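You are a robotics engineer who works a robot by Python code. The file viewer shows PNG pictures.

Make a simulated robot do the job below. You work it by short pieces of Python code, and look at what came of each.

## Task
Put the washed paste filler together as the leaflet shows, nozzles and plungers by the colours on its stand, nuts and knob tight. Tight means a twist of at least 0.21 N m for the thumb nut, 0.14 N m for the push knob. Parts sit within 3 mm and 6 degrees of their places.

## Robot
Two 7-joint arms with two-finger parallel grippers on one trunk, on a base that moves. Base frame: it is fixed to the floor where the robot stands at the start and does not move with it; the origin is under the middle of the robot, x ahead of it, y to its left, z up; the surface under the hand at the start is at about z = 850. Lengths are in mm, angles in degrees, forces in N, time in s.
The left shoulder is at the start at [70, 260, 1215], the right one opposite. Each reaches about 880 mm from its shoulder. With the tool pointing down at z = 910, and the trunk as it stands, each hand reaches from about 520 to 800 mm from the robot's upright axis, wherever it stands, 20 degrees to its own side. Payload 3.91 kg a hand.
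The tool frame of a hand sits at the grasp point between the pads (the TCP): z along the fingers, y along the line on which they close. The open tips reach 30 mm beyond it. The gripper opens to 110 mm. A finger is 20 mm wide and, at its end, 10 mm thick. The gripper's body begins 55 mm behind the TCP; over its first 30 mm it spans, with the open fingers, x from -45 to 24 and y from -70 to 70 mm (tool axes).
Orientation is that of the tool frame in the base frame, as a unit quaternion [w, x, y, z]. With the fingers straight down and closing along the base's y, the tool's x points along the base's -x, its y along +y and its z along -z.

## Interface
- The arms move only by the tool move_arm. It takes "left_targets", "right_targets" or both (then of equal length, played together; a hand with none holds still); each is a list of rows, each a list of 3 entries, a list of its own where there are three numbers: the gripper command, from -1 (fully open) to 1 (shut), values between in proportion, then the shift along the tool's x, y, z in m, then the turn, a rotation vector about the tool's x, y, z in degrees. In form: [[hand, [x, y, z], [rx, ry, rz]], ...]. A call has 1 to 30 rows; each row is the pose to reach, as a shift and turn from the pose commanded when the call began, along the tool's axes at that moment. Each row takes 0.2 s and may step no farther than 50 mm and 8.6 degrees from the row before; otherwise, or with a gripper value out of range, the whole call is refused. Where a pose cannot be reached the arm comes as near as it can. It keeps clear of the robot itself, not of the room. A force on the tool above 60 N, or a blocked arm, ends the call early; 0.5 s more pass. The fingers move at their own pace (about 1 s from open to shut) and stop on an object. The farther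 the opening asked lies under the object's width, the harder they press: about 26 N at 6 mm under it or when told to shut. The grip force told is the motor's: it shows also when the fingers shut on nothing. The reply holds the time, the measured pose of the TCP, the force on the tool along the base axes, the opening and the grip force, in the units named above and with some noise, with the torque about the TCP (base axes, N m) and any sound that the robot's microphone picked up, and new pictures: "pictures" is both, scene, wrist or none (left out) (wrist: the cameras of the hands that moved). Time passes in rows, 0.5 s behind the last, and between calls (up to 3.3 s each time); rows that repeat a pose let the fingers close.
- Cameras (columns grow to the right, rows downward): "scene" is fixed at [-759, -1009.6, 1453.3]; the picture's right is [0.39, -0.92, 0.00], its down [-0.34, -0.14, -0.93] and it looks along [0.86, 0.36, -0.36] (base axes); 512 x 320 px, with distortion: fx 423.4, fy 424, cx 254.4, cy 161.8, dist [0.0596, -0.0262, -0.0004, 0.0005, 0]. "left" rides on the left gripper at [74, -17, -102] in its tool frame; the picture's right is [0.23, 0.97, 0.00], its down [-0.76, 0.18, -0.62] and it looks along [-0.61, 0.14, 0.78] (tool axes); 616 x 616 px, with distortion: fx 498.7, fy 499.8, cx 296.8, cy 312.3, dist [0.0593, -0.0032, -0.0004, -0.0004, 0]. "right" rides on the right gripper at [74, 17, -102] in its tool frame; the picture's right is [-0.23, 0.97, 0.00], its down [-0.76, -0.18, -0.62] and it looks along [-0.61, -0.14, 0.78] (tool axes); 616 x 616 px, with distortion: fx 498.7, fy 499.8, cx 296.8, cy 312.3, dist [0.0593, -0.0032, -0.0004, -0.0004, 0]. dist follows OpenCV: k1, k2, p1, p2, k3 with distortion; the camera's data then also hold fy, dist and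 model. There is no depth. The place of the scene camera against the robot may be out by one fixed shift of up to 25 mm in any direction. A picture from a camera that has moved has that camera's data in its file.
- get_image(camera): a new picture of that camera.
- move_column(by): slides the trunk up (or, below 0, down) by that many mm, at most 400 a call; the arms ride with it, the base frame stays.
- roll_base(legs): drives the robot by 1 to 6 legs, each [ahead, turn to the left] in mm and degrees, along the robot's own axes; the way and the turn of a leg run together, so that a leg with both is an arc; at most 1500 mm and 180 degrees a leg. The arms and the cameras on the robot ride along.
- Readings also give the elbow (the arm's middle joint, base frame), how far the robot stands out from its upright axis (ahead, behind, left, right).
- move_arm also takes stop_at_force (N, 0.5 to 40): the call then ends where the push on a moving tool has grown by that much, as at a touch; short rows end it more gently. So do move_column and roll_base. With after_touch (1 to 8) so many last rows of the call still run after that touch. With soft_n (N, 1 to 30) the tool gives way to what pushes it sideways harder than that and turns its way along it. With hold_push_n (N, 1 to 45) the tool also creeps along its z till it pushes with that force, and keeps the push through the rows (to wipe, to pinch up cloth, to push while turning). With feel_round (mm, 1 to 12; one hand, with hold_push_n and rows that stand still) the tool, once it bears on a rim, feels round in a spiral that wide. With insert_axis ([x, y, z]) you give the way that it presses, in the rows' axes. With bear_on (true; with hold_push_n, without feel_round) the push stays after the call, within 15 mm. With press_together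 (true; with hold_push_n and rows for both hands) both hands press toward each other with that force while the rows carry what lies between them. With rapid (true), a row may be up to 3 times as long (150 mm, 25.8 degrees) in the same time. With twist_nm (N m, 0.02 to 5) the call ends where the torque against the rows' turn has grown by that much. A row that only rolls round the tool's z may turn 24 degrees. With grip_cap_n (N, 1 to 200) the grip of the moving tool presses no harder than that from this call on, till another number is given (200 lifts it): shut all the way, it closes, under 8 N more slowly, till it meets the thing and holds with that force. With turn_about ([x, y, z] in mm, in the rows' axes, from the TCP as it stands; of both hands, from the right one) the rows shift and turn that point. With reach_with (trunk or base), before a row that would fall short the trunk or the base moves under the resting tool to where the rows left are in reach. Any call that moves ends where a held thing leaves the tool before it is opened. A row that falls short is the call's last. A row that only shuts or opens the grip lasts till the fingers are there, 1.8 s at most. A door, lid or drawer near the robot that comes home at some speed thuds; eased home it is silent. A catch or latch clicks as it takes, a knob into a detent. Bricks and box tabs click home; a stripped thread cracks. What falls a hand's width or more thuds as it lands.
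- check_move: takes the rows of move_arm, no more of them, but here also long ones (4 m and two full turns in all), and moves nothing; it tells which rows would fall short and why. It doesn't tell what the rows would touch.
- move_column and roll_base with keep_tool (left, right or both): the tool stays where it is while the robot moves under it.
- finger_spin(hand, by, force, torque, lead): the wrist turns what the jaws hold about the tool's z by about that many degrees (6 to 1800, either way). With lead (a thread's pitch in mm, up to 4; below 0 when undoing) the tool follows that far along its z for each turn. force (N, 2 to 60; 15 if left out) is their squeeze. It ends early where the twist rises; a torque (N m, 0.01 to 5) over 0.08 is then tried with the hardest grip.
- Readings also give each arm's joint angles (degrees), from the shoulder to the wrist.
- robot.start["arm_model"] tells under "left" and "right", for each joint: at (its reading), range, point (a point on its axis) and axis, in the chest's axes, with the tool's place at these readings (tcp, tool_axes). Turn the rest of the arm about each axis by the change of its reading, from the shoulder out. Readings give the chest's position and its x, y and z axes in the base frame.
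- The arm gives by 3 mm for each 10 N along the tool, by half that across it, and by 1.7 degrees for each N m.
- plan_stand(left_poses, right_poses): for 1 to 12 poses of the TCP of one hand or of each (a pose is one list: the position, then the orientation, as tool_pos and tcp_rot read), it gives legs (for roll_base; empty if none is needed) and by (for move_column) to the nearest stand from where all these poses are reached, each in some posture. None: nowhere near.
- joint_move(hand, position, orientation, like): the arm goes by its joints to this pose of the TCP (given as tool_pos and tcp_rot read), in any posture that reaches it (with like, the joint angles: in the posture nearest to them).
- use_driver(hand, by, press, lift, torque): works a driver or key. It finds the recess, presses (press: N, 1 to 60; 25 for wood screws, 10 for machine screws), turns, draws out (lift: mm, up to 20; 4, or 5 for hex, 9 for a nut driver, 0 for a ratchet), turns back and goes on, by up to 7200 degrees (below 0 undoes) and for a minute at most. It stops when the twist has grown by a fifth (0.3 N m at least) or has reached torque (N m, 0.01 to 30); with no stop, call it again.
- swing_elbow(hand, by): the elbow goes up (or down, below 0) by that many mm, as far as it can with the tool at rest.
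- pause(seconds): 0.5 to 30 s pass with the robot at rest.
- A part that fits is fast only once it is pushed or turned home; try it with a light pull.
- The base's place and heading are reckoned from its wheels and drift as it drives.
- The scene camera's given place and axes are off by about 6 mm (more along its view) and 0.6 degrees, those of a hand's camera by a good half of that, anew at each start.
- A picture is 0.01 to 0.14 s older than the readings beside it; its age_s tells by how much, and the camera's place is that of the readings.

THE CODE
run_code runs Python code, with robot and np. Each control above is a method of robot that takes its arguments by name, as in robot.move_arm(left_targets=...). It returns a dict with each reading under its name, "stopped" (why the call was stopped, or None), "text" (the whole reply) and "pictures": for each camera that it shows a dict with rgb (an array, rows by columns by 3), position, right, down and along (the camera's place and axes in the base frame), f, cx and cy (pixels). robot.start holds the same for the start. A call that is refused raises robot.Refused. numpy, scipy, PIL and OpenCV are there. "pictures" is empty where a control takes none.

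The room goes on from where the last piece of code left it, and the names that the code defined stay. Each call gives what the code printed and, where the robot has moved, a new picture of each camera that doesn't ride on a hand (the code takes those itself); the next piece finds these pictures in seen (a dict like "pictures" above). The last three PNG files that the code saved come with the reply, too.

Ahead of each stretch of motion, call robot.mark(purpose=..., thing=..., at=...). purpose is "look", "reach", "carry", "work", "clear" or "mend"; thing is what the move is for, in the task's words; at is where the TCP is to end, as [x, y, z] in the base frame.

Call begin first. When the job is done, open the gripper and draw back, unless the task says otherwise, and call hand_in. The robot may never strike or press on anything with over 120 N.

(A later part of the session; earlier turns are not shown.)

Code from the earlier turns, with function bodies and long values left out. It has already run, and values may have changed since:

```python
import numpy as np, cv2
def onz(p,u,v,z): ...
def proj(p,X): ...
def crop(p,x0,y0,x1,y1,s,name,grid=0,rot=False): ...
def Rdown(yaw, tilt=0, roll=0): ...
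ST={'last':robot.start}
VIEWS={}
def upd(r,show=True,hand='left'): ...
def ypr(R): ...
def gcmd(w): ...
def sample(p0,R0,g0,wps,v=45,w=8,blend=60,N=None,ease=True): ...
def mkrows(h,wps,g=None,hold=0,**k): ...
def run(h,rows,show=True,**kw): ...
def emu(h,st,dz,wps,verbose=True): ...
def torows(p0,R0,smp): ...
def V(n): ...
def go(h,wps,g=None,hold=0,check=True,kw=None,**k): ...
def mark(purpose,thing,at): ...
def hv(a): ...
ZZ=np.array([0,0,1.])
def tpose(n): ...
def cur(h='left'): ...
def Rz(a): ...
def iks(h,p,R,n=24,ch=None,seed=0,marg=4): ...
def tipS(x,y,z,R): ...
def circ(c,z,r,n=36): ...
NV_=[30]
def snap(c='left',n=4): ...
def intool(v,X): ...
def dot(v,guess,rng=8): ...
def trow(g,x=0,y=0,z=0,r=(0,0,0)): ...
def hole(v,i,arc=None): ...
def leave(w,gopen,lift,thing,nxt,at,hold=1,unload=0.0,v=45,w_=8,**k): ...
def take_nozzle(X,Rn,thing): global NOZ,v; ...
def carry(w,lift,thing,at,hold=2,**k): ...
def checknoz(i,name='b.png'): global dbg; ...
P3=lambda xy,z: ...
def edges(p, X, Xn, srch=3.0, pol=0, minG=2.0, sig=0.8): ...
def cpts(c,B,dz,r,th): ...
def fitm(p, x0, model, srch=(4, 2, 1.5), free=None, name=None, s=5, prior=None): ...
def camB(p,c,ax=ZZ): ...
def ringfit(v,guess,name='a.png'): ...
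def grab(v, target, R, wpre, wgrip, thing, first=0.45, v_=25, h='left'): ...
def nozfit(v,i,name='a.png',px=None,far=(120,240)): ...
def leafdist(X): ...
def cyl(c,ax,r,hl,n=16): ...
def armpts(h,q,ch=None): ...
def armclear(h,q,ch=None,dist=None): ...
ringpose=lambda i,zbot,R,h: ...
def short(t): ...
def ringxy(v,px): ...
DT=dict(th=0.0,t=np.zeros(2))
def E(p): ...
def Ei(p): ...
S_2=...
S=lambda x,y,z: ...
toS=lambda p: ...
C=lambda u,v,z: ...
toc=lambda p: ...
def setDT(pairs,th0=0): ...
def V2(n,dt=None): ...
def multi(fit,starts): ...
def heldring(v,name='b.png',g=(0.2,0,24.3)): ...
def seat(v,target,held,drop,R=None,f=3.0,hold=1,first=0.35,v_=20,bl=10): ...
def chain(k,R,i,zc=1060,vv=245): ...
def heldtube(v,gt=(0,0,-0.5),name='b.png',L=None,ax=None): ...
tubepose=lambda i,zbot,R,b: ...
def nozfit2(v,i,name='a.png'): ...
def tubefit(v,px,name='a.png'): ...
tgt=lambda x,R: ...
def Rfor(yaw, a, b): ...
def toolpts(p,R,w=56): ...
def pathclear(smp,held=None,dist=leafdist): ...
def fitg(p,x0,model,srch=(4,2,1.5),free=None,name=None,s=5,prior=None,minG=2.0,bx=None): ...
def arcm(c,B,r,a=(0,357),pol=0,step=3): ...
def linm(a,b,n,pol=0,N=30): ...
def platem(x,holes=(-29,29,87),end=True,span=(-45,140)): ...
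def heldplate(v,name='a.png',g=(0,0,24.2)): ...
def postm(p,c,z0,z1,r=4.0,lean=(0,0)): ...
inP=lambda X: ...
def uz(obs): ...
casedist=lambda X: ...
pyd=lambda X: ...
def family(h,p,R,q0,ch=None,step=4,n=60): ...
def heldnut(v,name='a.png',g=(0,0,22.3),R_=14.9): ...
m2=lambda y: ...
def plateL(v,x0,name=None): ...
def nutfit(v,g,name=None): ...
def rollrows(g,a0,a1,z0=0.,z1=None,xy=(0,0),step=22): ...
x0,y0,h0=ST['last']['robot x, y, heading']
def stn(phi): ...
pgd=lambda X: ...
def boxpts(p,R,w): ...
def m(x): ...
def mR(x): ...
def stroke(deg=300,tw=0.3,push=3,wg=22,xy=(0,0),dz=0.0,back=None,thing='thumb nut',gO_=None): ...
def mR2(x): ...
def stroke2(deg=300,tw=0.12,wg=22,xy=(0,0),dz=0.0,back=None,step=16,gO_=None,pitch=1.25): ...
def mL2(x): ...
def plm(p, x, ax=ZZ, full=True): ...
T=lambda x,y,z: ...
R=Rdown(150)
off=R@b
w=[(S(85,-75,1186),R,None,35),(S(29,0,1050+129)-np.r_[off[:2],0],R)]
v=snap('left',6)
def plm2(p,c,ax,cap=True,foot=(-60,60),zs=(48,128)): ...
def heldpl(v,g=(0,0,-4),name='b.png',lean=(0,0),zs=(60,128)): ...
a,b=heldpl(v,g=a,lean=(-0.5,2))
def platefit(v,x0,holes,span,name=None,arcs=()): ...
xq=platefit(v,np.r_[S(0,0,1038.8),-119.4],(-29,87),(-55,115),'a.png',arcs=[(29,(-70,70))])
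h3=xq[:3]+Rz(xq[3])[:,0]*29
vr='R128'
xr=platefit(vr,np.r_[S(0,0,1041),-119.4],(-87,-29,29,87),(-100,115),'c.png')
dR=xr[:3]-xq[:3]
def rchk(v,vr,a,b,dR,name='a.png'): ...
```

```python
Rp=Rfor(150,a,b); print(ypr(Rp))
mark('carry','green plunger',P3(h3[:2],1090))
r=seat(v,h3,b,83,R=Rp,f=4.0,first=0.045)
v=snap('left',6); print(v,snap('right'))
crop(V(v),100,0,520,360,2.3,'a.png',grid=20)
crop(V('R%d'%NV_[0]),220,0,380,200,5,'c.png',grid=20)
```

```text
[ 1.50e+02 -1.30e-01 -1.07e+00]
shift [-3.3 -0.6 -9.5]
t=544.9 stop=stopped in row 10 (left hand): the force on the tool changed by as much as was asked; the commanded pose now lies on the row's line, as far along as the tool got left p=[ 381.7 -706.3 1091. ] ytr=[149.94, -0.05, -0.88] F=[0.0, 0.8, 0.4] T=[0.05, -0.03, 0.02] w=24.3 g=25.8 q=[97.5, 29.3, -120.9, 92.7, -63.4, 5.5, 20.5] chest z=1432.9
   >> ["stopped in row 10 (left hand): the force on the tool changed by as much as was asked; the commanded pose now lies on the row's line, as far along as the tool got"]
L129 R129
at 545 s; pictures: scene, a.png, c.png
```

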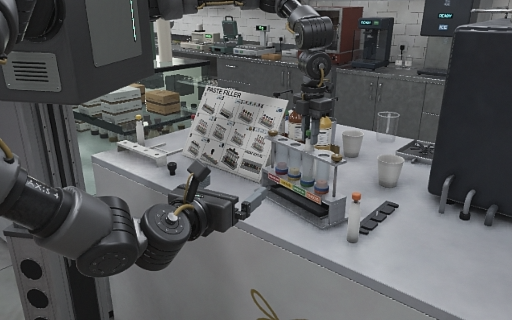

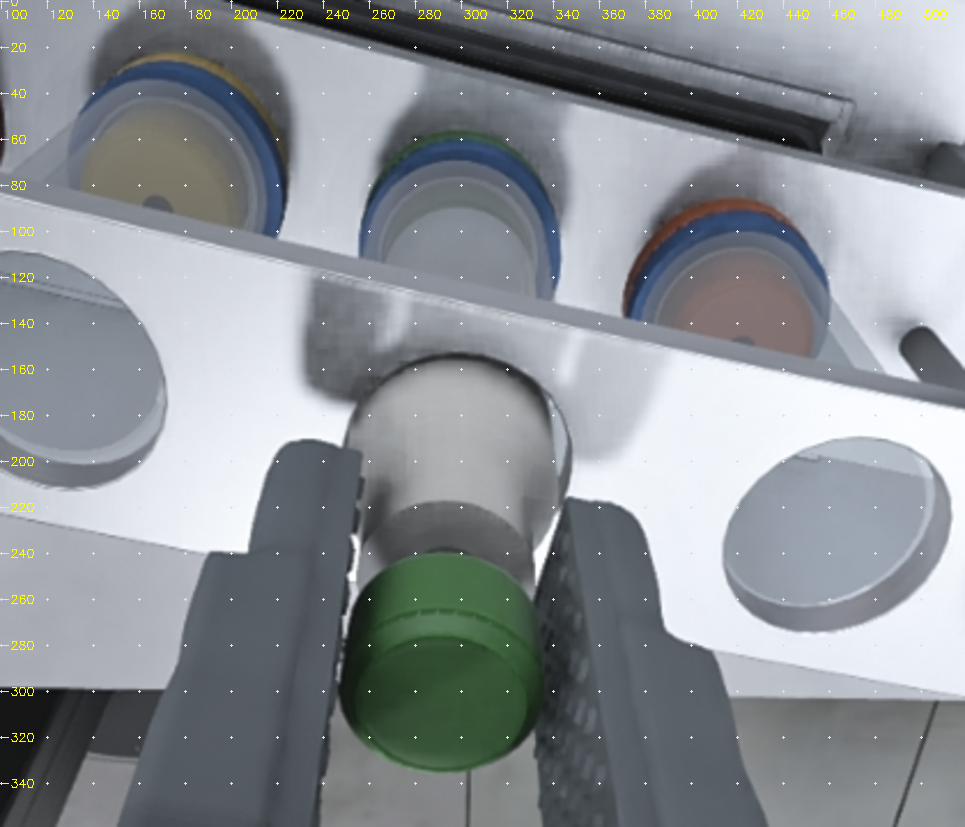

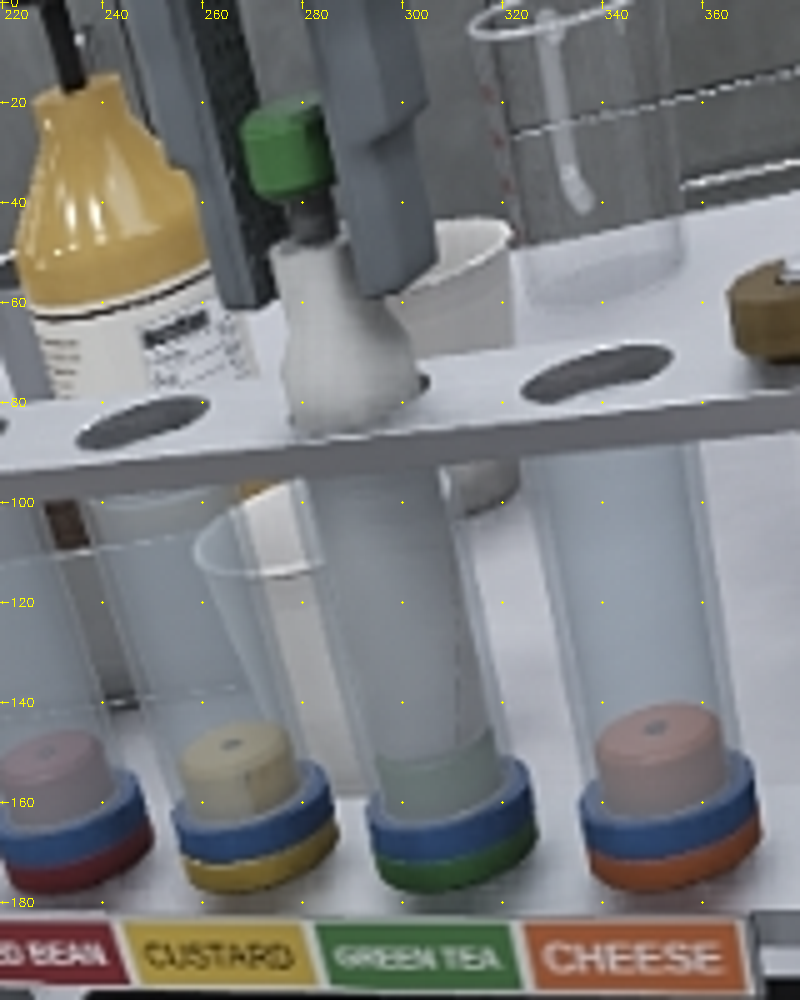

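```python
print(DT, ST.keys())
PY=np.array([647,108,986.]); PR=np.array([737,-98.5,986.])
for nm,P_ in (('Y',PY),('R',PR)):
    out=[]
    for k in VIEWS:
        if k[0]!='L': continue
        try:
            pp=V(k); d=P_-np.array(pp['position'])
            if d@np.array(pp['along'])<50: continue
            uv=proj(pp,P_[None])[0]
            if 10<uv[0]<606 and 10<uv[1]<380: out.append((k,int(np.linalg.norm(d)),uv.round().astype(int).tolist()))
        except Exception as e: pass
    print(nm,out)
```

```text
{'th': np.float64(0.21821448279173902), 't': array([ 0.13267478, -0.23624586])} dict_keys(['last', 'epoch', 'snapclock'])
Y [('L0', 455, [440, 359]), ('L96', 182, [584, 232])]
R [('L5', 312, [58, 221])]
at 545 s; pictures: none, as the robot has not moved
```

```python
print(type(VIEWS['L96']), list(VIEWS.keys())[-60:])
sc=seen['scene']; crop(sc,90,60,300,200,5,'a.png',grid=20)
crop(V('L96'),0,0,616,616,1.5,'b.png'); crop(V('L5'),0,0,616,616,1.5,'c.png')
```

```text
<class 'dict'> ['L97', 'L98', 'L99', 'R99', 'L100', 'R100', 'L101', 'R101', 'L102', 'R102', 'L103', 'R103', 'R104', 'R105', 'L106', 'R106', 'L107', 'L108', 'R108', 'L109', 'R109', 'L110', 'R110', 'L111', 'R111', 'L112', 'R112', 'L113', 'R113', 'L114', 'R114', 'L115', 'R115', 'L116', 'R116', 'L117', 'R117', 'L118', 'R118', 'L119', 'R119', 'L120', 'R120', 'L121', 'R121', 'L122', 'L123', 'R123', 'L124', 'R124', 'L125', 'R125', 'L126', 'R126', 'L127', 'R127', 'L128', 'R128', 'L129', 'R129']
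at 545 s; pictures: a.png, b.png, c.png
```

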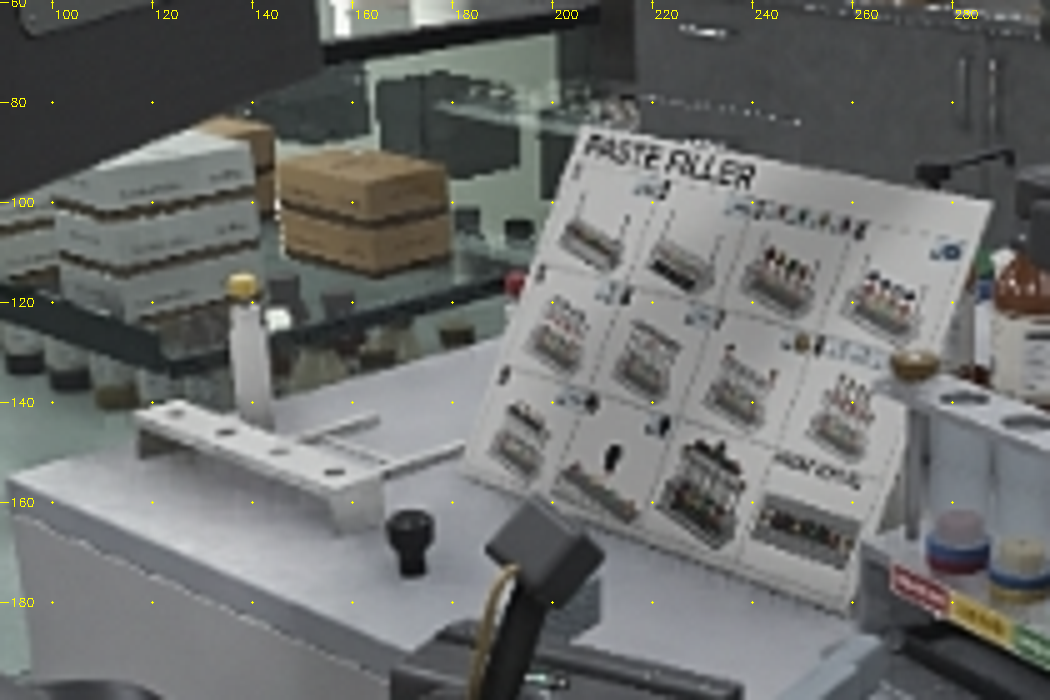

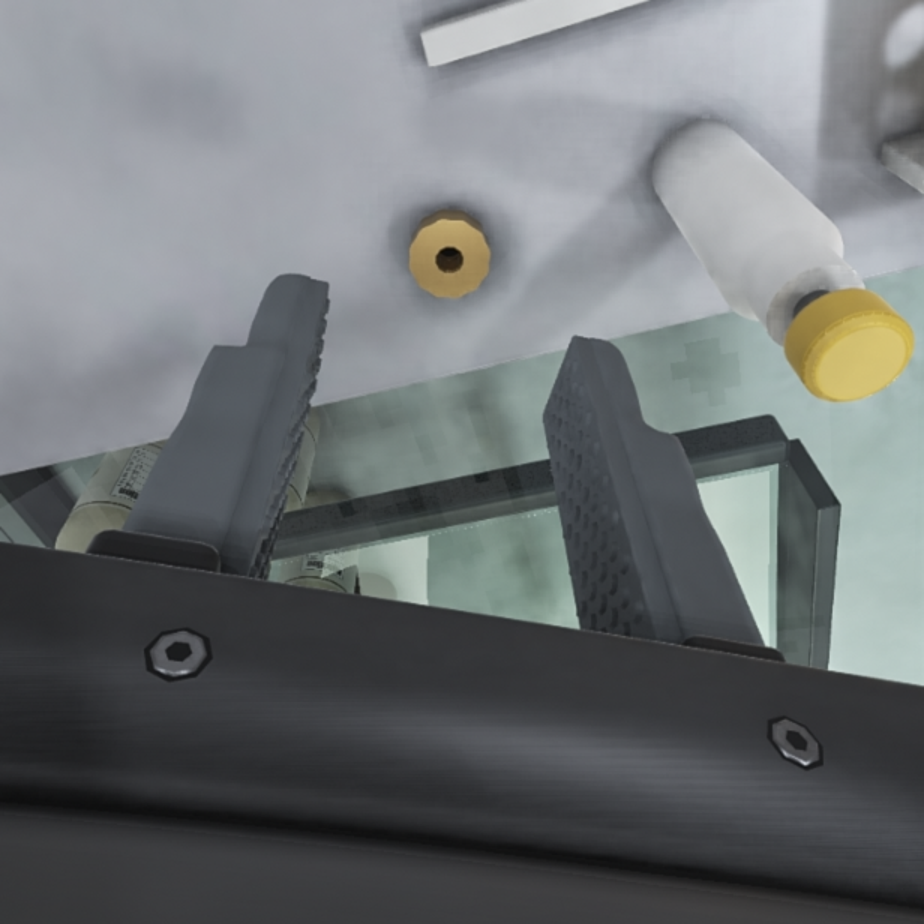

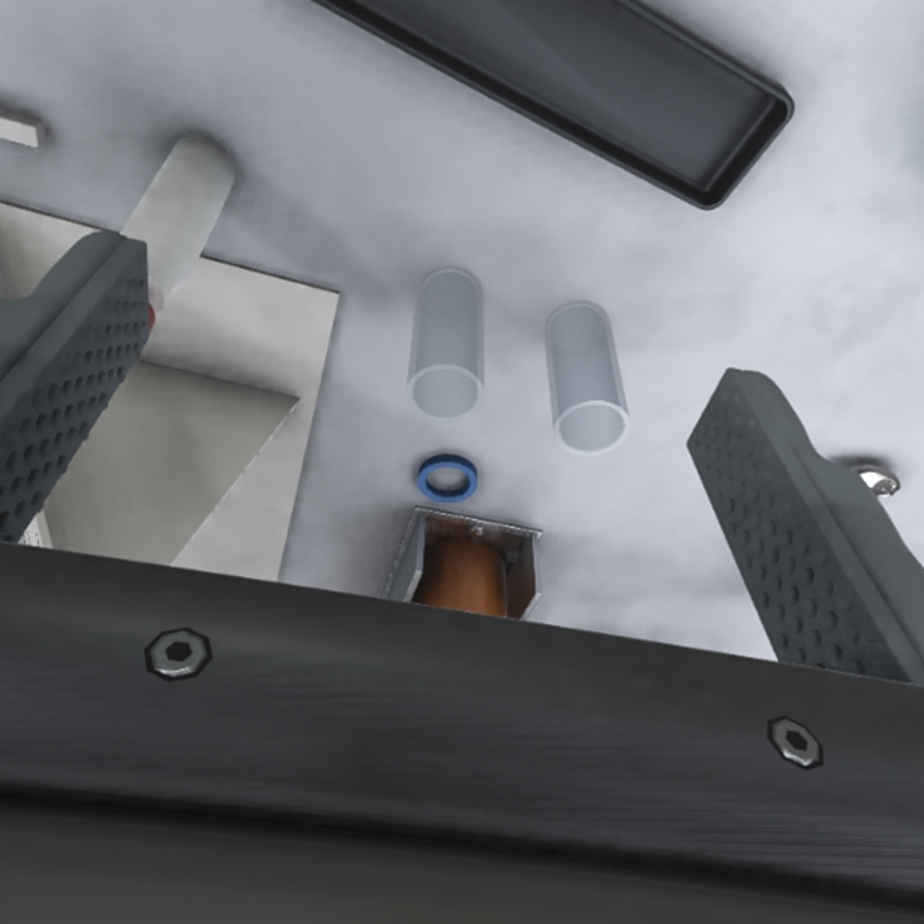

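```python
p=V('L96'); c0=onz(p,566,239,986); print(c0, toc(c0))
def plfit(v,c0,name='a.png',cap=True):
    p=V(v); m=lambda x:plm2(p,x,ZZ,zs=(55,125))
    x,inl=multi(lambda s:fitg(p,s,m,srch=(4,2,1.5)),[np.array(c0)+[dx,dy,0] for dx,dy in ((0,0),(1.5,0),(-1.5,0),(0,1.5),(0,-1.5))])
    x,inl=fitg(p,x,m,srch=(1.5,),name=name); print('plunger',x.round(2),inl,'in tool',intool(v,x).round(2)); return x
PY=plfit('L96',c0); print(toc(PY), tpose('L96')[0], toc(tpose('L96')[0]), ypr(tpose('L96')[1]))
def chs(phi,z): return np.array([9.0,-229.3,z]),Rz(-17.7-phi)
for z in (1430,1400,1370,1340):
    fam=family('left',P3(PY[:2],982),Rdown(45),np.array([100,60,-110,100,-70,0,0.]),ch=chs(44,z))
    print(z)
    for q in fam[::3]:
        print('  ',q.round(0),armclear('left',q,chs(44,z),casedist)[0])
```

```text
[652.15748949 107.56627919 986.        ] [298.99322954 199.34512532]
plunger [650.89 109.6  986.67] 0.54 in tool [12.26 86.48 38.04]
[300.55182559 197.52733924] [ 720.6636948    56.91457804 1024.52485105] [271.26044581 279.90310259] [44.94  0.15  0.14]
1430
   [ -65.  101.  -59.   87.   34.    7. -151.] {'upper': 220, 'elbow': 146, 'col1': 133, 'mid': 115, 'col2': 61, 'j5': 28, 'j6': 21, 'fl': 40}
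   [ -48.  100.  -70.   88.   28.    8. -155.] {'upper': 210, 'elbow': 133, 'col1': 125, 'mid': 111, 'col2': 61, 'j5': 29, 'j6': 21, 'fl': 40}
   [ -29.   99.  -83.   88.   23.   10. -158.] {'upper': 201, 'elbow': 121, 'col1': 117, 'mid': 107, 'col2': 60, 'j5': 30, 'j6': 21, 'fl': 40}
   [ -10.   99.  -97.   89.   17.   10. -161.] {'upper': 193, 'elbow': 110, 'col1': 110, 'mid': 103, 'col2': 60, 'j5': 31, 'j6': 21, 'fl': 40}
   [   8.  100. -110.   89.   11.   11. -165.] {'upper': 185, 'elbow': 98, 'col1': 102, 'mid': 98, 'col2': 59, 'j5': 32, 'j6': 21, 'fl': 40}
   [  27.  102. -122.   89.    4.   11. -169.] {'upper': 174, 'elbow': 85, 'col1': 92, 'mid': 93, 'col2': 58, 'j5': 33, 'j6': 22, 'fl': 40}
1400
   [ -65.  105.  -66.   90.   41.    6. -150.] {'upper': 233, 'elbow': 164, 'col1': 146, 'mid': 123, 'col2': 64, 'j5': 28, 'j6': 22, 'fl': 40}
   [ -46.  104.  -76.   91.   33.    9. -154.] {'upper': 219, 'elbow': 146, 'col1': 134, 'mid': 116, 'col2': 63, 'j5': 29, 'j6': 21, 'fl': 40}
   [ -27.  103.  -88.   92.   25.   10. -158.] {'upper': 207, 'elbow': 130, 'col1': 123, 'mid': 110, 'col2': 62, 'j5': 31, 'j6': 21, 'fl': 40}
   [  -8.  104.  -99.   92.   17.   11. -162.] {'upper': 196, 'elbow': 113, 'col1': 112, 'mid': 105, 'col2': 61, 'j5': 32, 'j6': 21, 'fl': 40}
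   [  11.  105. -110.   93.    9.   12. -167.] {'upper': 183, 'elbow': 96, 'col1': 101, 'mid': 98, 'col2': 60, 'j5': 33, 'j6': 22, 'fl': 40}
   [  27.  107. -118.   93.    0.   12. -171.] {'upper': 171, 'elbow': 81, 'col1': 90, 'mid': 92, 'col2': 59, 'j5': 34, 'j6': 23, 'fl': 40}
1370
   [ -65.  109.  -72.   93.   48.    6. -148.] {'upper': 245, 'elbow': 181, 'col1': 159, 'mid': 130, 'col2': 68, 'j5': 28, 'j6': 22, 'fl': 40}
   [ -48.  107.  -80.   94.   39.    9. -153.] {'upper': 232, 'elbow': 163, 'col1': 146, 'mid': 123, 'col2': 66, 'j5': 29, 'j6': 21, 'fl': 40}
   [ -29.  107.  -90.   95.   29.   11. -157.] {'upper': 217, 'elbow': 143, 'col1': 132, 'mid': 116, 'col2': 64, 'j5': 31, 'j6': 21, 'fl': 40}
   [ -10.  108.  -99.   95.   19.   12. -162.] {'upper': 202, 'elbow': 122, 'col1': 119, 'mid': 109, 'col2': 63, 'j5': 33, 'j6': 21, 'fl': 40}
   [   9.  109. -108.   96.    8.   13. -167.] {'upper': 186, 'elbow': 101, 'col1': 104, 'mid': 101, 'col2': 62, 'j5': 34, 'j6': 22, 'fl': 40}
1340
   [ -65.  112.  -78.   95.   54.    6. -148.] {'upper': 255, 'elbow': 196, 'col1': 170, 'mid': 137, 'col2': 72, 'j5': 28, 'j6': 22, 'fl': 40}
   [ -51.  111.  -84.   96.   45.    9. -151.] {'upper': 244, 'elbow': 180, 'col1': 158, 'mid': 131, 'col2': 69, 'j5': 30, 'j6': 21, 'fl': 40}
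   [ -32.  111.  -92.   97.   34.   12. -156.] {'upper': 228, 'elbow': 158, 'col1': 143, 'mid': 123, 'col2': 67, 'j5': 32, 'j6': 21, 'fl': 40}
   [ -13.  112.  -99.   98.   22.   14. -161.] {'upper': 211, 'elbow': 134, 'col1': 127, 'mid': 115, 'col2': 66, 'j5': 34, 'j6': 21, 'fl': 40}
   [   5.  113. -105.   98.    9.   15. -167.] {'upper': 192, 'elbow': 110, 'col1': 110, 'mid': 105, 'col2': 64, 'j5': 36, 'j6': 22, 'fl': 40}
at 545 s; pictures: a.png
```

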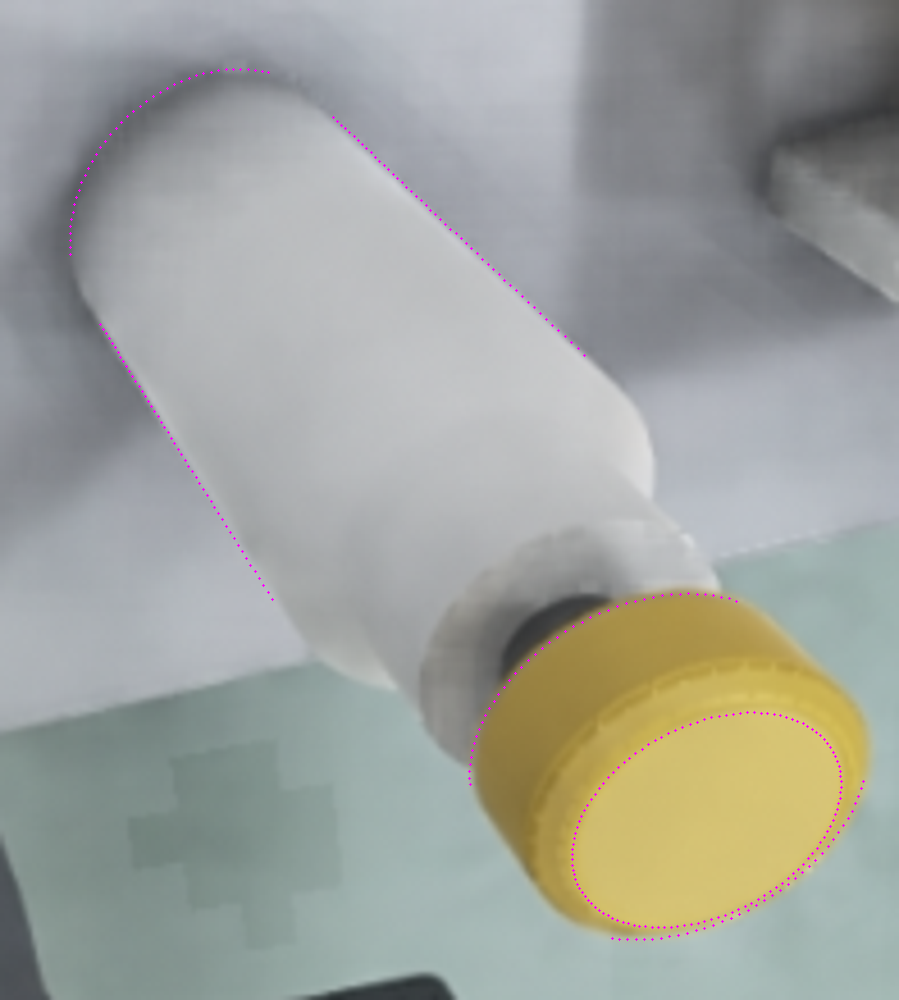

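```python
def famall(p,R,ch):
    sol=iks('left',p,R,n=30,ch=ch)
    return sorted([q for m_,q in sol],key=lambda q:q[0])
for z in (1430,1370):
  for yaw,tilt in ((45,0),(30,10),(240,0),(240,-12)):
    print(z,yaw,tilt)
    R=Rdown(yaw,tilt)
    qs=famall(P3(PY[:2],982),R,chs(44,z)); last=-999
    for q in qs:
        if q[0]>10 and q[0]-last>12 and q[2]<0:
            last=q[0]; d=armclear('left',q,chs(44,z),casedist)[0]
            print('  ',q.round(0),d, round(min(casedist(x) for x in toolpts(P3(PY[:2],982),R,40))))
```

```text
1430 45 0
   [  22.  101. -119.   89.    6.   11. -168.] {'upper': 177, 'elbow': 88, 'col1': 95, 'mid': 95, 'col2': 58, 'j5': 33, 'j6': 22, 'fl': 40} 32
   [ 103.  127. -129.   83.  -61.   -4.  154.] {'upper': 131, 'elbow': 38, 'col1': 42, 'mid': 55, 'col2': 36, 'j5': 28, 'j6': 42, 'fl': 40} 32
   [ 115.  133. -122.   80.  -74.  -14.  146.] {'upper': 135, 'elbow': 35, 'col1': 42, 'mid': 51, 'col2': 25, 'j5': 9, 'j6': 38, 'fl': 40} 32
1430 30 10
   [ 110.  136. -124.   91.  -63.  -22.  136.] {'upper': 132, 'elbow': 29, 'col1': 47, 'mid': 63, 'col2': 47, 'j5': 33, 'j6': 66, 'fl': 52} 28
1430 240 0
   [  77.  115. -137.   88.  -31.    8.    6.] {'upper': 138, 'elbow': 38, 'col1': 56, 'mid': 70, 'col2': 51, 'j5': 35, 'j6': 30, 'fl': 40} -15
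   [  94.  123. -133.   85.  -51.    1.   -5.] {'upper': 131, 'elbow': 36, 'col1': 45, 'mid': 60, 'col2': 43, 'j5': 33, 'j6': 37, 'fl': 40} -15
   [ 109.  130. -125.   81.  -68.   -9.  -15.] {'upper': 133, 'elbow': 34, 'col1': 41, 'mid': 53, 'col2': 30, 'j5': 18, 'j6': 41, 'fl': 40} -15
1430 240 -12
   [  80.  116. -135.   95.  -37.  -11.    9.] {'upper': 137, 'elbow': 36, 'col1': 62, 'mid': 85, 'col2': 74, 'j5': 65, 'j6': 67, 'fl': 60} 10
   [  94.  124. -133.   93.  -51.  -16.    1.] {'upper': 131, 'elbow': 36, 'col1': 51, 'mid': 75, 'col2': 66, 'j5': 61, 'j6': 72, 'fl': 60} 10
   [ 111.  133. -126.   90.  -68.  -26.  -10.] {'upper': 133, 'elbow': 33, 'col1': 54, 'mid': 72, 'col2': 59, 'j5': 46, 'j6': 79, 'fl': 60} 10
1370 45 0
   [  94.  129. -116.   90.  -67.   -3.  157.] {'upper': 129, 'elbow': 33, 'col1': 39, 'mid': 55, 'col2': 38, 'j5': 29, 'j6': 39, 'fl': 40} 32
1370 30 10
   [ 106.  137. -112.   97.  -74.  -21.  141.] {'upper': 130, 'elbow': 25, 'col1': 45, 'mid': 62, 'col2': 48, 'j5': 34, 'j6': 64, 'fl': 52} 28
1370 240 0
   [  69.  122. -120.   94.  -42.    8.    4.] {'upper': 134, 'elbow': 32, 'col1': 52, 'mid': 68, 'col2': 51, 'j5': 36, 'j6': 31, 'fl': 40} -15
   [  84.  126. -119.   92.  -56.    3.   -3.] {'upper': 130, 'elbow': 28, 'col1': 43, 'mid': 60, 'col2': 45, 'j5': 33, 'j6': 36, 'fl': 40} -15
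   [  97.  130. -115.   89.  -70.   -4.   -9.] {'upper': 129, 'elbow': 32, 'col1': 38, 'mid': 53, 'col2': 36, 'j5': 27, 'j6': 40, 'fl': 40} -15
1370 240 -12
   [  70.  122. -120.  101.  -44.  -10.   10.] {'upper': 134, 'elbow': 32, 'col1': 58, 'mid': 83, 'col2': 74, 'j5': 66, 'j6': 67, 'fl': 60} 10
   [  85.  126. -119.  100.  -58.  -14.    4.] {'upper': 129, 'elbow': 28, 'col1': 47, 'mid': 73, 'col2': 66, 'j5': 63, 'j6': 70, 'fl': 60} 10
   [ 100.  131. -116.   98.  -72.  -21.   -2.] {'upper': 129, 'elbow': 29, 'col1': 45, 'mid': 69, 'col2': 60, 'j5': 55, 'j6': 74, 'fl': 60} 10
at 545 s; pictures: none, as the robot has not moved
```

```python
print(x0,y0)
def turned(p,dphi):
    c=np.array([9.2,-229.2,0]); return Rz(dphi)@(np.array(p,float)-c)+c
PRd=E(np.array([737,-98.5,986.])); print(toc(PRd))
for phi in (44,40):
  pa=turned(P3(cur()[0][:2],1140),60-phi); print(phi,toS(pa).round(),toc(pa).round())
  for dz in (0,-30,-60,-90):
    out=[(pa+ZZ*dz*0,Rdown(150+60-phi)),(C(-200,280,1140),Rdown(220)),(C(-60,280,1130),Rdown(280)),(C(150,250,1090),Rdown(350)),(P3(PY[:2],1040),Rdown(405)),(P3(PY[:2],982),Rdown(405))]
    back=[(P3(PY[:2],1060),Rdown(405)),(C(150,250,1150),Rdown(370)),(C(-60,285,1180),Rdown(330)),(C(-200,280,1185),Rdown(300)),(S(-29,0,1180),Rdown(280)),(S(-29,0,1091),Rdown(280)),(S(-29,0,1140),Rdown(280))]
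    print(dz,short(emu('left',stn(phi),dz,out+back)))
```

```text
9.9 -230.8
[130.23521    341.05876819]
44 [-134.   42. 1140.] [-408.  261.]
0 would fall short: row 11, 12, 13 (row 11: joint 1, 2 at its end (1 is at the shoulder); short by 130.0 mm and 9.0 degrees; another posture o
-30 would fall short: row 3, 4, 5, 6, 7, 8, 9, 10 (row 3: joint 3, 5 at its end (1 is at the shoulder); short by 11.0 mm and 4.0 degrees; anothe
-60 would fall short: row 3, 4, 5, 6, 7, 8, 9, 10 (row 3: joint 3, 5 at its end (1 is at the shoulder); short by 29.0 mm and 13.0 degrees; anoth
-90 would fall short: row 3, 4, 5, 6, 7, 8, 9, 10 (row 3: joint 3, 5 at its end (1 is at the shoulder); short by 45.0 mm and 19.0 degrees; anoth
40 [-176.   46. 1140.] [-367.  273.]
0 would fall short: row 11, 12, 13 (row 11: joint 1, 2 at its end (1 is at the shoulder); short by 169.0 mm and 11.0 degrees; another posture 
-30 would fall short: row 4, 5, 6, 7, 8, 9 (row 4: joint 3, 5 at its end (1 is at the shoulder); short by 176.0 mm and 56.0 degrees; another pos
-60 would fall short: row 4, 5, 6, 7, 8, 9 (row 4: joint 3, 5 at its end (1 is at the shoulder); short by 197.0 mm and 63.0 degrees; another pos
-90 would fall short: row 4, 5, 6, 7, 8, 9 (row 4: joint 3, 5 at its end (1 is at the shoulder); short by 215.0 mm and 69.0 degrees; another pos
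at 545 s; pictures: scene
```

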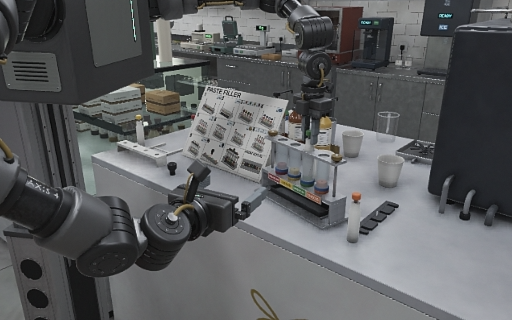

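```python
import re
def sh(t):
    if 'every row' in t: return 'ok'
    m=re.search(r'row ([\d, ]+) \(row \d+: (.*?) \(1 is.*?short by ([\d.]+) mm and ([\d.]+)',t)
    return (m.group(1)+'|'+m.group(2)[6:-11]+'|'+m.group(3)+'/'+m.group(4)) if m else t[20:140]
phi=44; pa=turned(P3(cur()[0][:2],1140),60-phi)
print(toc(np.array([271,-168,0.])))
for dz in (0,-20,-40):
  for vo,zo in ((250,1065),(300,1130),(340,1165),(380,1170)):
    out=[(pa,Rdown(166)),(C(-200,vo,zo),Rdown(220)),(C(-60,vo,zo),Rdown(280)),(C(100,vo-20,zo),Rdown(340)),(P3(PY[:2],1040),Rdown(405)),(P3(PY[:2],982),Rdown(405))]
    res=[sh(emu('left',stn(phi),dz,out))]
    if res[0]=='ok':
      for vb,zb in ((240,1065),(280,1130),(305,1180),(320,1200)):
        back=[(P3(PY[:2],1060),Rdown(405)),(C(130,vb-20,zb),Rdown(370)),(C(-60,vb,zb),Rdown(320)),(C(-200,vb,zb),Rdown(280)),(C(-330,vb-20,1185),Rdown(250)),(S(-29,0,1180),Rdown(240)),(S(-29,0,1091),Rdown(240))]
        res.append(sh(emu('left',stn(phi),dz,out+back)))
    print(dz,vo,zo,res)
```

```text
[-78.3460305  -81.42682637]
0 250 1065 ['ok', 'ok', 'ok', '12, 13|1, 2|134.0/7.0', '12, 13|1, 2|139.0/7.0']
0 300 1130 ['ok', 'ok', 'ok', '12, 13|1, 2|134.0/7.0', '12, 13|1, 2|139.0/7.0']
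0 340 1165 ['4, 5, 6|3, 5|150.0/55.0']
0 380 1170 ['4, 5, 6|3, 5|128.0/48.0']
-20 250 1065 ['ok', 'ok', '12, 13|1, 2|123.0/7.0', '12, 13|1, 2|128.0/7.0', '12, 13|1, 2|132.0/6.0']
-20 300 1130 ['4, 5, 6|3, 5|157.0/58.0']
-20 340 1165 ['3, 4, 5, 6|3, 5|4.0/1.0']
-20 380 1170 ['4, 5, 6|3, 5|145.0/53.0']
-40 250 1065 ['ok', 'ok', '12, 13|1, 2|116.0/6.0', '12, 13|1, 2|121.0/6.0', '12, 13|1, 2|125.0/6.0']
-40 300 1130 ['3, 4, 5, 6|3, 5|11.0/4.0']
-40 340 1165 ['3, 4, 5, 6|3, 5|18.0/8.0']
-40 380 1170 ['4, 5, 6|3, 5|161.0/60.0']
at 545 s; pictures: scene
```

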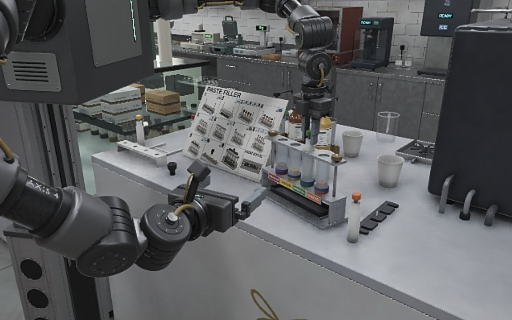

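```python
for yaw,tilt in ((45,8),(50,8),(40,6)):
    R=Rdown(yaw,tilt); print(yaw,tilt)
    fam=family('left',P3(PY[:2],982),R,np.array([105,130,-127,85,-62,-15,150.]),ch=chs(44,1430))
    for q in fam[::2]:
        print('  ',q.round(0),armclear('left',q,chs(44,1430),casedist)[0], round(min(casedist(x) for x in toolpts(P3(PY[:2],982),R,40))))
T=8
for yi in (240,270,300):
    out=[(pa,Rdown(166)),(C(-200,250,1070),Rdown(220)),(C(-60,250,1065),Rdown(280)),(C(100,230,1065),Rdown(340,4)),(P3(PY[:2],1040),Rdown(405,T)),(P3(PY[:2],982),Rdown(405,T))]
    back=[(P3(PY[:2],1050),Rdown(405,T)),(C(130,220,1065),Rdown(370,T)),(C(-60,240,1065),Rdown(330,T)),(C(-200,240,1070),Rdown(yi+15,T)),(S(-165,-45,1188),Rdown(yi,T)),(S(-29,0,1180),Rdown(yi,T)),(S(-29,0,1091),Rdown(yi,T)),(S(-29,0,1140),Rdown(yi,T))]
    print(yi,sh(emu('left',stn(44),0,out+back)))
for yr in (220,240,250):
    R=Rdown(yr); print(yr,round(min(leafdist(x) for x in toolpts(P3(PRd[:2],982),R,40))))
```

```text
45 8
   [ 126.  141. -113.   85.  -83.  -33.  143.] {'upper': 146, 'elbow': 47, 'col1': 58, 'mid': 63, 'col2': 34, 'j5': 12, 'j6': 60, 'fl': 52} 39
   [ 119.  138. -119.   87.  -75.  -27.  147.] {'upper': 138, 'elbow': 36, 'col1': 52, 'mid': 63, 'col2': 40, 'j5': 22, 'j6': 63, 'fl': 52} 39
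   [ 110.  134. -124.   88.  -66.  -21.  152.] {'upper': 132, 'elbow': 31, 'col1': 48, 'mid': 64, 'col2': 47, 'j5': 34, 'j6': 66, 'fl': 52} 39
   [ 102.  130. -129.   90.  -57.  -15.  157.] {'upper': 130, 'elbow': 34, 'col1': 47, 'mid': 65, 'col2': 52, 'j5': 43, 'j6': 62, 'fl': 52} 39
   [  93.  125. -133.   92.  -48.  -11.  163.] {'upper': 130, 'elbow': 34, 'col1': 47, 'mid': 68, 'col2': 56, 'j5': 49, 'j6': 58, 'fl': 52} 39
   [  84.  120. -135.   93.  -38.   -7.  168.] {'upper': 133, 'elbow': 32, 'col1': 53, 'mid': 73, 'col2': 61, 'j5': 51, 'j6': 55, 'fl': 52} 39
50 8
   [ 125.  140. -114.   85.  -83.  -33.  149.] {'upper': 145, 'elbow': 46, 'col1': 58, 'mid': 64, 'col2': 36, 'j5': 14, 'j6': 61, 'fl': 52} 44
   [ 119.  138. -119.   86.  -77.  -28.  152.] {'upper': 139, 'elbow': 37, 'col1': 53, 'mid': 63, 'col2': 41, 'j5': 22, 'j6': 64, 'fl': 52} 44
   [ 111.  134. -124.   88.  -68.  -21.  157.] {'upper': 133, 'elbow': 32, 'col1': 49, 'mid': 64, 'col2': 47, 'j5': 34, 'j6': 67, 'fl': 52} 44
   [ 103.  130. -129.   90.  -59.  -16.  162.] {'upper': 130, 'elbow': 34, 'col1': 47, 'mid': 66, 'col2': 53, 'j5': 44, 'j6': 64, 'fl': 52} 44
   [  94.  125. -132.   91.  -49.  -11.  168.] {'upper': 130, 'elbow': 35, 'col1': 48, 'mid': 68, 'col2': 57, 'j5': 49, 'j6': 60, 'fl': 52} 44
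   [  89.  122. -134.   92.  -44.   -9.  171.] {'upper': 132, 'elbow': 33, 'col1': 51, 'mid': 71, 'col2': 60, 'j5': 51, 'j6': 57, 'fl': 52} 44
40 6
   [ 125.  140. -113.   83.  -83.  -31.  137.] {'upper': 145, 'elbow': 45, 'col1': 55, 'mid': 59, 'col2': 29, 'j5': 6, 'j6': 52, 'fl': 48} 33
   [ 118.  137. -119.   85.  -75.  -24.  142.] {'upper': 137, 'elbow': 35, 'col1': 49, 'mid': 59, 'col2': 35, 'j5': 17, 'j6': 55, 'fl': 48} 33
   [ 110.  133. -124.   87.  -66.  -17.  146.] {'upper': 132, 'elbow': 31, 'col1': 46, 'mid': 60, 'col2': 42, 'j5': 29, 'j6': 59, 'fl': 48} 33
   [ 101.  129. -129.   89.  -57.  -12.  152.] {'upper': 130, 'elbow': 35, 'col1': 46, 'mid': 63, 'col2': 49, 'j5': 39, 'j6': 56, 'fl': 48} 33
   [  93.  124. -133.   90.  -47.   -7.  157.] {'upper': 130, 'elbow': 34, 'col1': 47, 'mid': 66, 'col2': 53, 'j5': 44, 'j6': 52, 'fl': 48} 33
   [  83.  120. -135.   91.  -37.   -4.  163.] {'upper': 133, 'elbow': 32, 'col1': 53, 'mid': 72, 'col2': 58, 'j5': 46, 'j6': 48, 'fl': 48} 33
   [  74.  115. -136.   92.  -27.   -1.  169.] {'upper': 138, 'elbow': 37, 'col1': 62, 'mid': 78, 'col2': 63, 'j5': 47, 'j6': 45, 'fl': 48} 33
240 ok
270 ok
300 11, 12|5, 7|152.0/11.0
220 9
240 2
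250 9
at 545 s; pictures: scene
```

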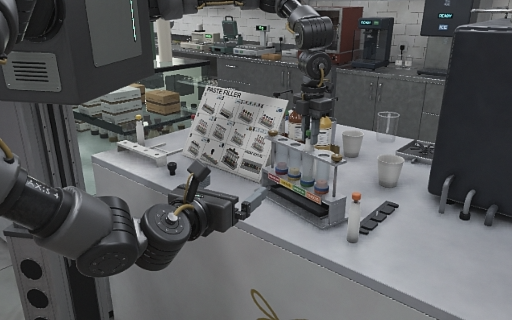

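```python
p0,R0=cur()
gP=gcmd(40)
rows=[trow(gP)]+mkrows('left',[(p0+ZZ*52,Rdown(166),gP)],g=gP,v=30)
mark('clear','green plunger',p0+ZZ*52)
r=run('left',rows)
mark('reach','yellow plunger',P3(PY[:2],982))
r=upd(robot.roll_base(legs=[[0,16]])); ST['epoch']=6
print(r['robot x, y, heading'])
v=snap('left'); print(v,snap('right'))
crop(V(v),0,0,616,616,1.5,'a.png'); crop(V('R%d'%NV_[0]),0,0,616,616,1.5,'b.png')
```

```text
t=546.6 stop=None left p=[ 380.9 -707.1 1144.7] ytr=[166.13, -0.13, -0.08] F=[-0.2, -0.7, 0.3] T=[0.01, -0.02, 0.03] w=40.2 g=0.1 q=[102.0, 31.4, -116.2, 96.2, -69.4, 8.0, 37.6] chest z=1432.9
t=548.4 stop=None left p=[ 500.2 -584.5 1144.9] ytr=[-177.9, 0.01, 0.04] F=[0.0, -0.2, 0.0] T=[0.0, -0.01, 0.0] w=40.2 g=0.1 q=[101.9, 31.6, -116.0, 96.2, -69.4, 7.9, 37.5] chest z=1432.5
[6.6, -228.7, -61.6]
L130 R130
at 548 s; pictures: scene, a.png, b.png
```

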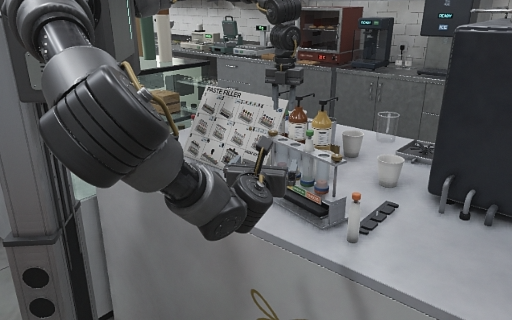

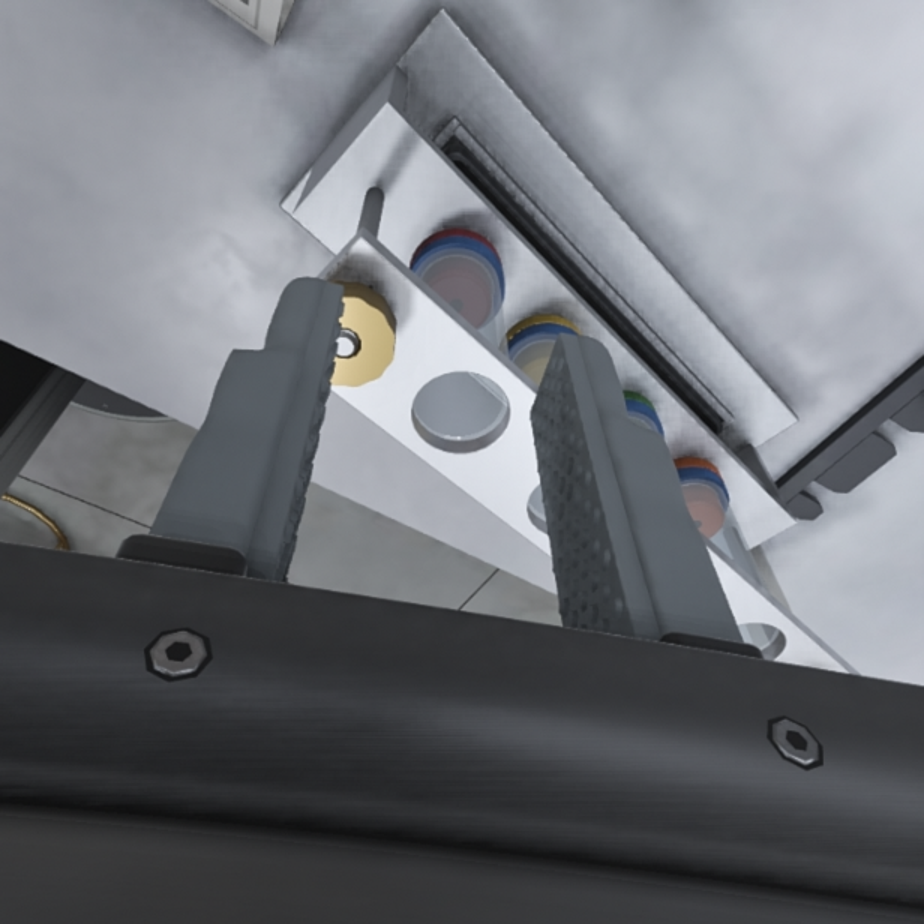

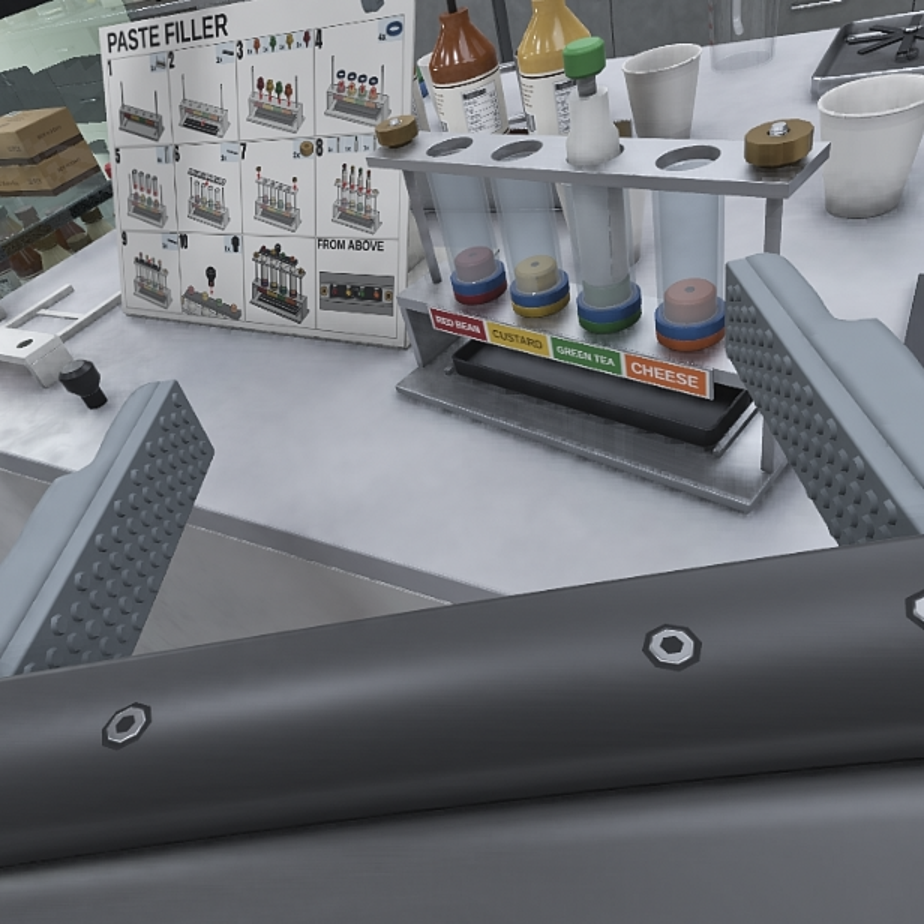

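```python
v='L130'; p=V(v)
def m(x):
    B=Rz(x[3]); c=x[:3]; ex,ey=B[:,0],B[:,1]
    return [arcm(c-ex*87,B,16.39),linm(c-ex*147-ey*22.66,c-ex*50-ey*22.66,-ey,0,60),linm(c-ex*115+ey*22.66,c-ex*20+ey*22.66,ey,0,60),linm(c+ex*90-ey*22.66,c+ex*140-ey*22.66,-ey,0,30)]
h1=onz(p,307,274,1039); print(h1,S(-87,0,1039))
xl,inl=fitg(p,np.r_[h1+Rz(-119.3)[:,0]*87,-119.3],m,srch=(6,3,1.5),name='a.png'); print(xl.round(2),inl)
h1=xl[:3]-Rz(xl[3])[:,0]*87
PY_e4=PY.copy(); print(Ei(PY))
setDT([(S_2(-87,0,1039),h1)])
print(S(-29,0,1039),toc(PY))
T=8
w=[(C(-200,250,1072),Rdown(228)),(C(-60,250,1065),Rdown(285)),(C(100,230,1065),Rdown(345,4)),(P3(PY[:2],1040)+Rdown(405,T)[:,2]*0,Rdown(405,T))]
p0,R0=cur(); smp=sample(p0,R0,gP,w,v=45,w=8.4); print(len(smp),pathclear(smp).min(),pathclear(smp,dist=casedist).min(),[round(s_[0][2]) for s_ in smp[:8]],[toS(s_[0]).round() for s_ in smp[:5]])
print(sh(robot.check_move(left_targets=torows(p0,R0,smp[:30]))['text']))
```

```text
[ 438.48159676 -607.24151348 1039.        ] [ 438.82082548 -605.21583282 1039.        ]
[ 395.19 -683.21 1039.22 -119.25] 0.74
[652.04501826 107.39237897 986.66895624]
DT [-0.02  0.55 -0.48] [-0.   0.   0.2 -0.1]
[ 408.99327462 -657.6816149  1039.        ] [302.79347125 194.88972465]
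29 55.0 37.0 [1139, 1127, 1115, 1102, 1089, 1080, 1075, 1071] [array([-153.,   39., 1139.]), array([-185.,   30., 1127.]), array([-220.,   20., 1115.]), array([-255.,   11., 1102.]), array([-2.900e+02,  1.000e+00,  1.089e+03])]
ok
at 548 s; pictures: scene, a.png
```

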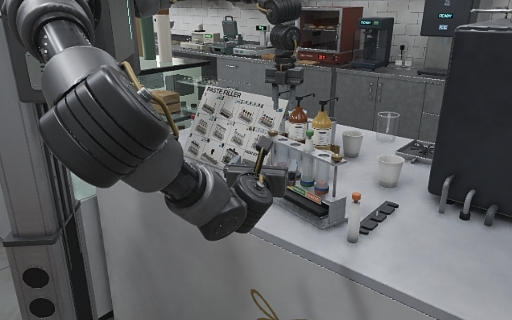

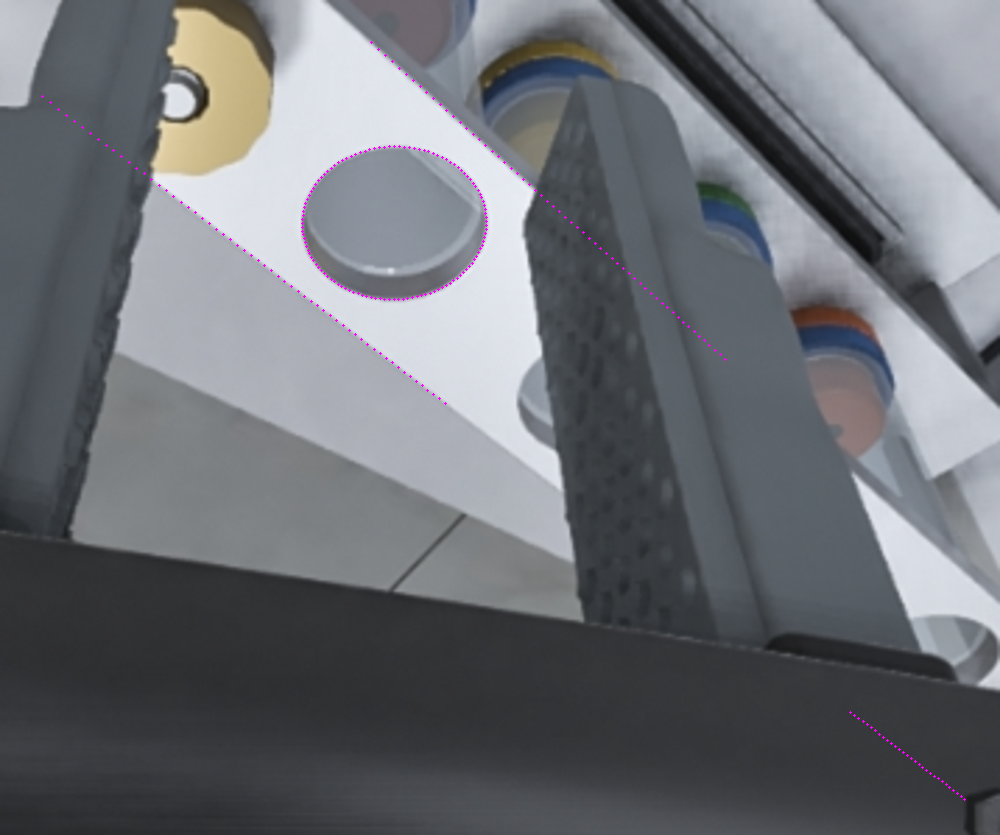

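```python
w[-1]=(P3(PY[:2],1036)-np.r_[hv(45)[:2]*2,0],Rdown(405,T))
r=go('left',w,v=45,w=8.4,hold=1)
q=np.array(r['left_joint angles']); print(armclear('left',q,None,casedist)[0])
v=snap('left'); print(v)
crop(V(v),0,0,616,616,1.5,'b.png')
c0=P3(PY[:2],986); print(proj(V(v),c0[None]))
```

```text
t=554.6 stop=None left p=[ 646.4  110.6 1039.6] ytr=[45.36, 7.85, -0.14] F=[-0.5, 0.0, 0.2] T=[0.01, 0.01, -0.01] w=40.2 g=0.0 q=[96.7, 131.8, -116.7, 96.1, -66.0, -13.9, 160.4] chest z=1432.3
{'upper': 127, 'elbow': 26, 'col1': 39, 'mid': 59, 'col2': 48, 'j5': 40, 'j6': 57, 'fl': 48}
L131
[[286.97316358 183.97500088]]
at 555 s; pictures: scene, b.png
```

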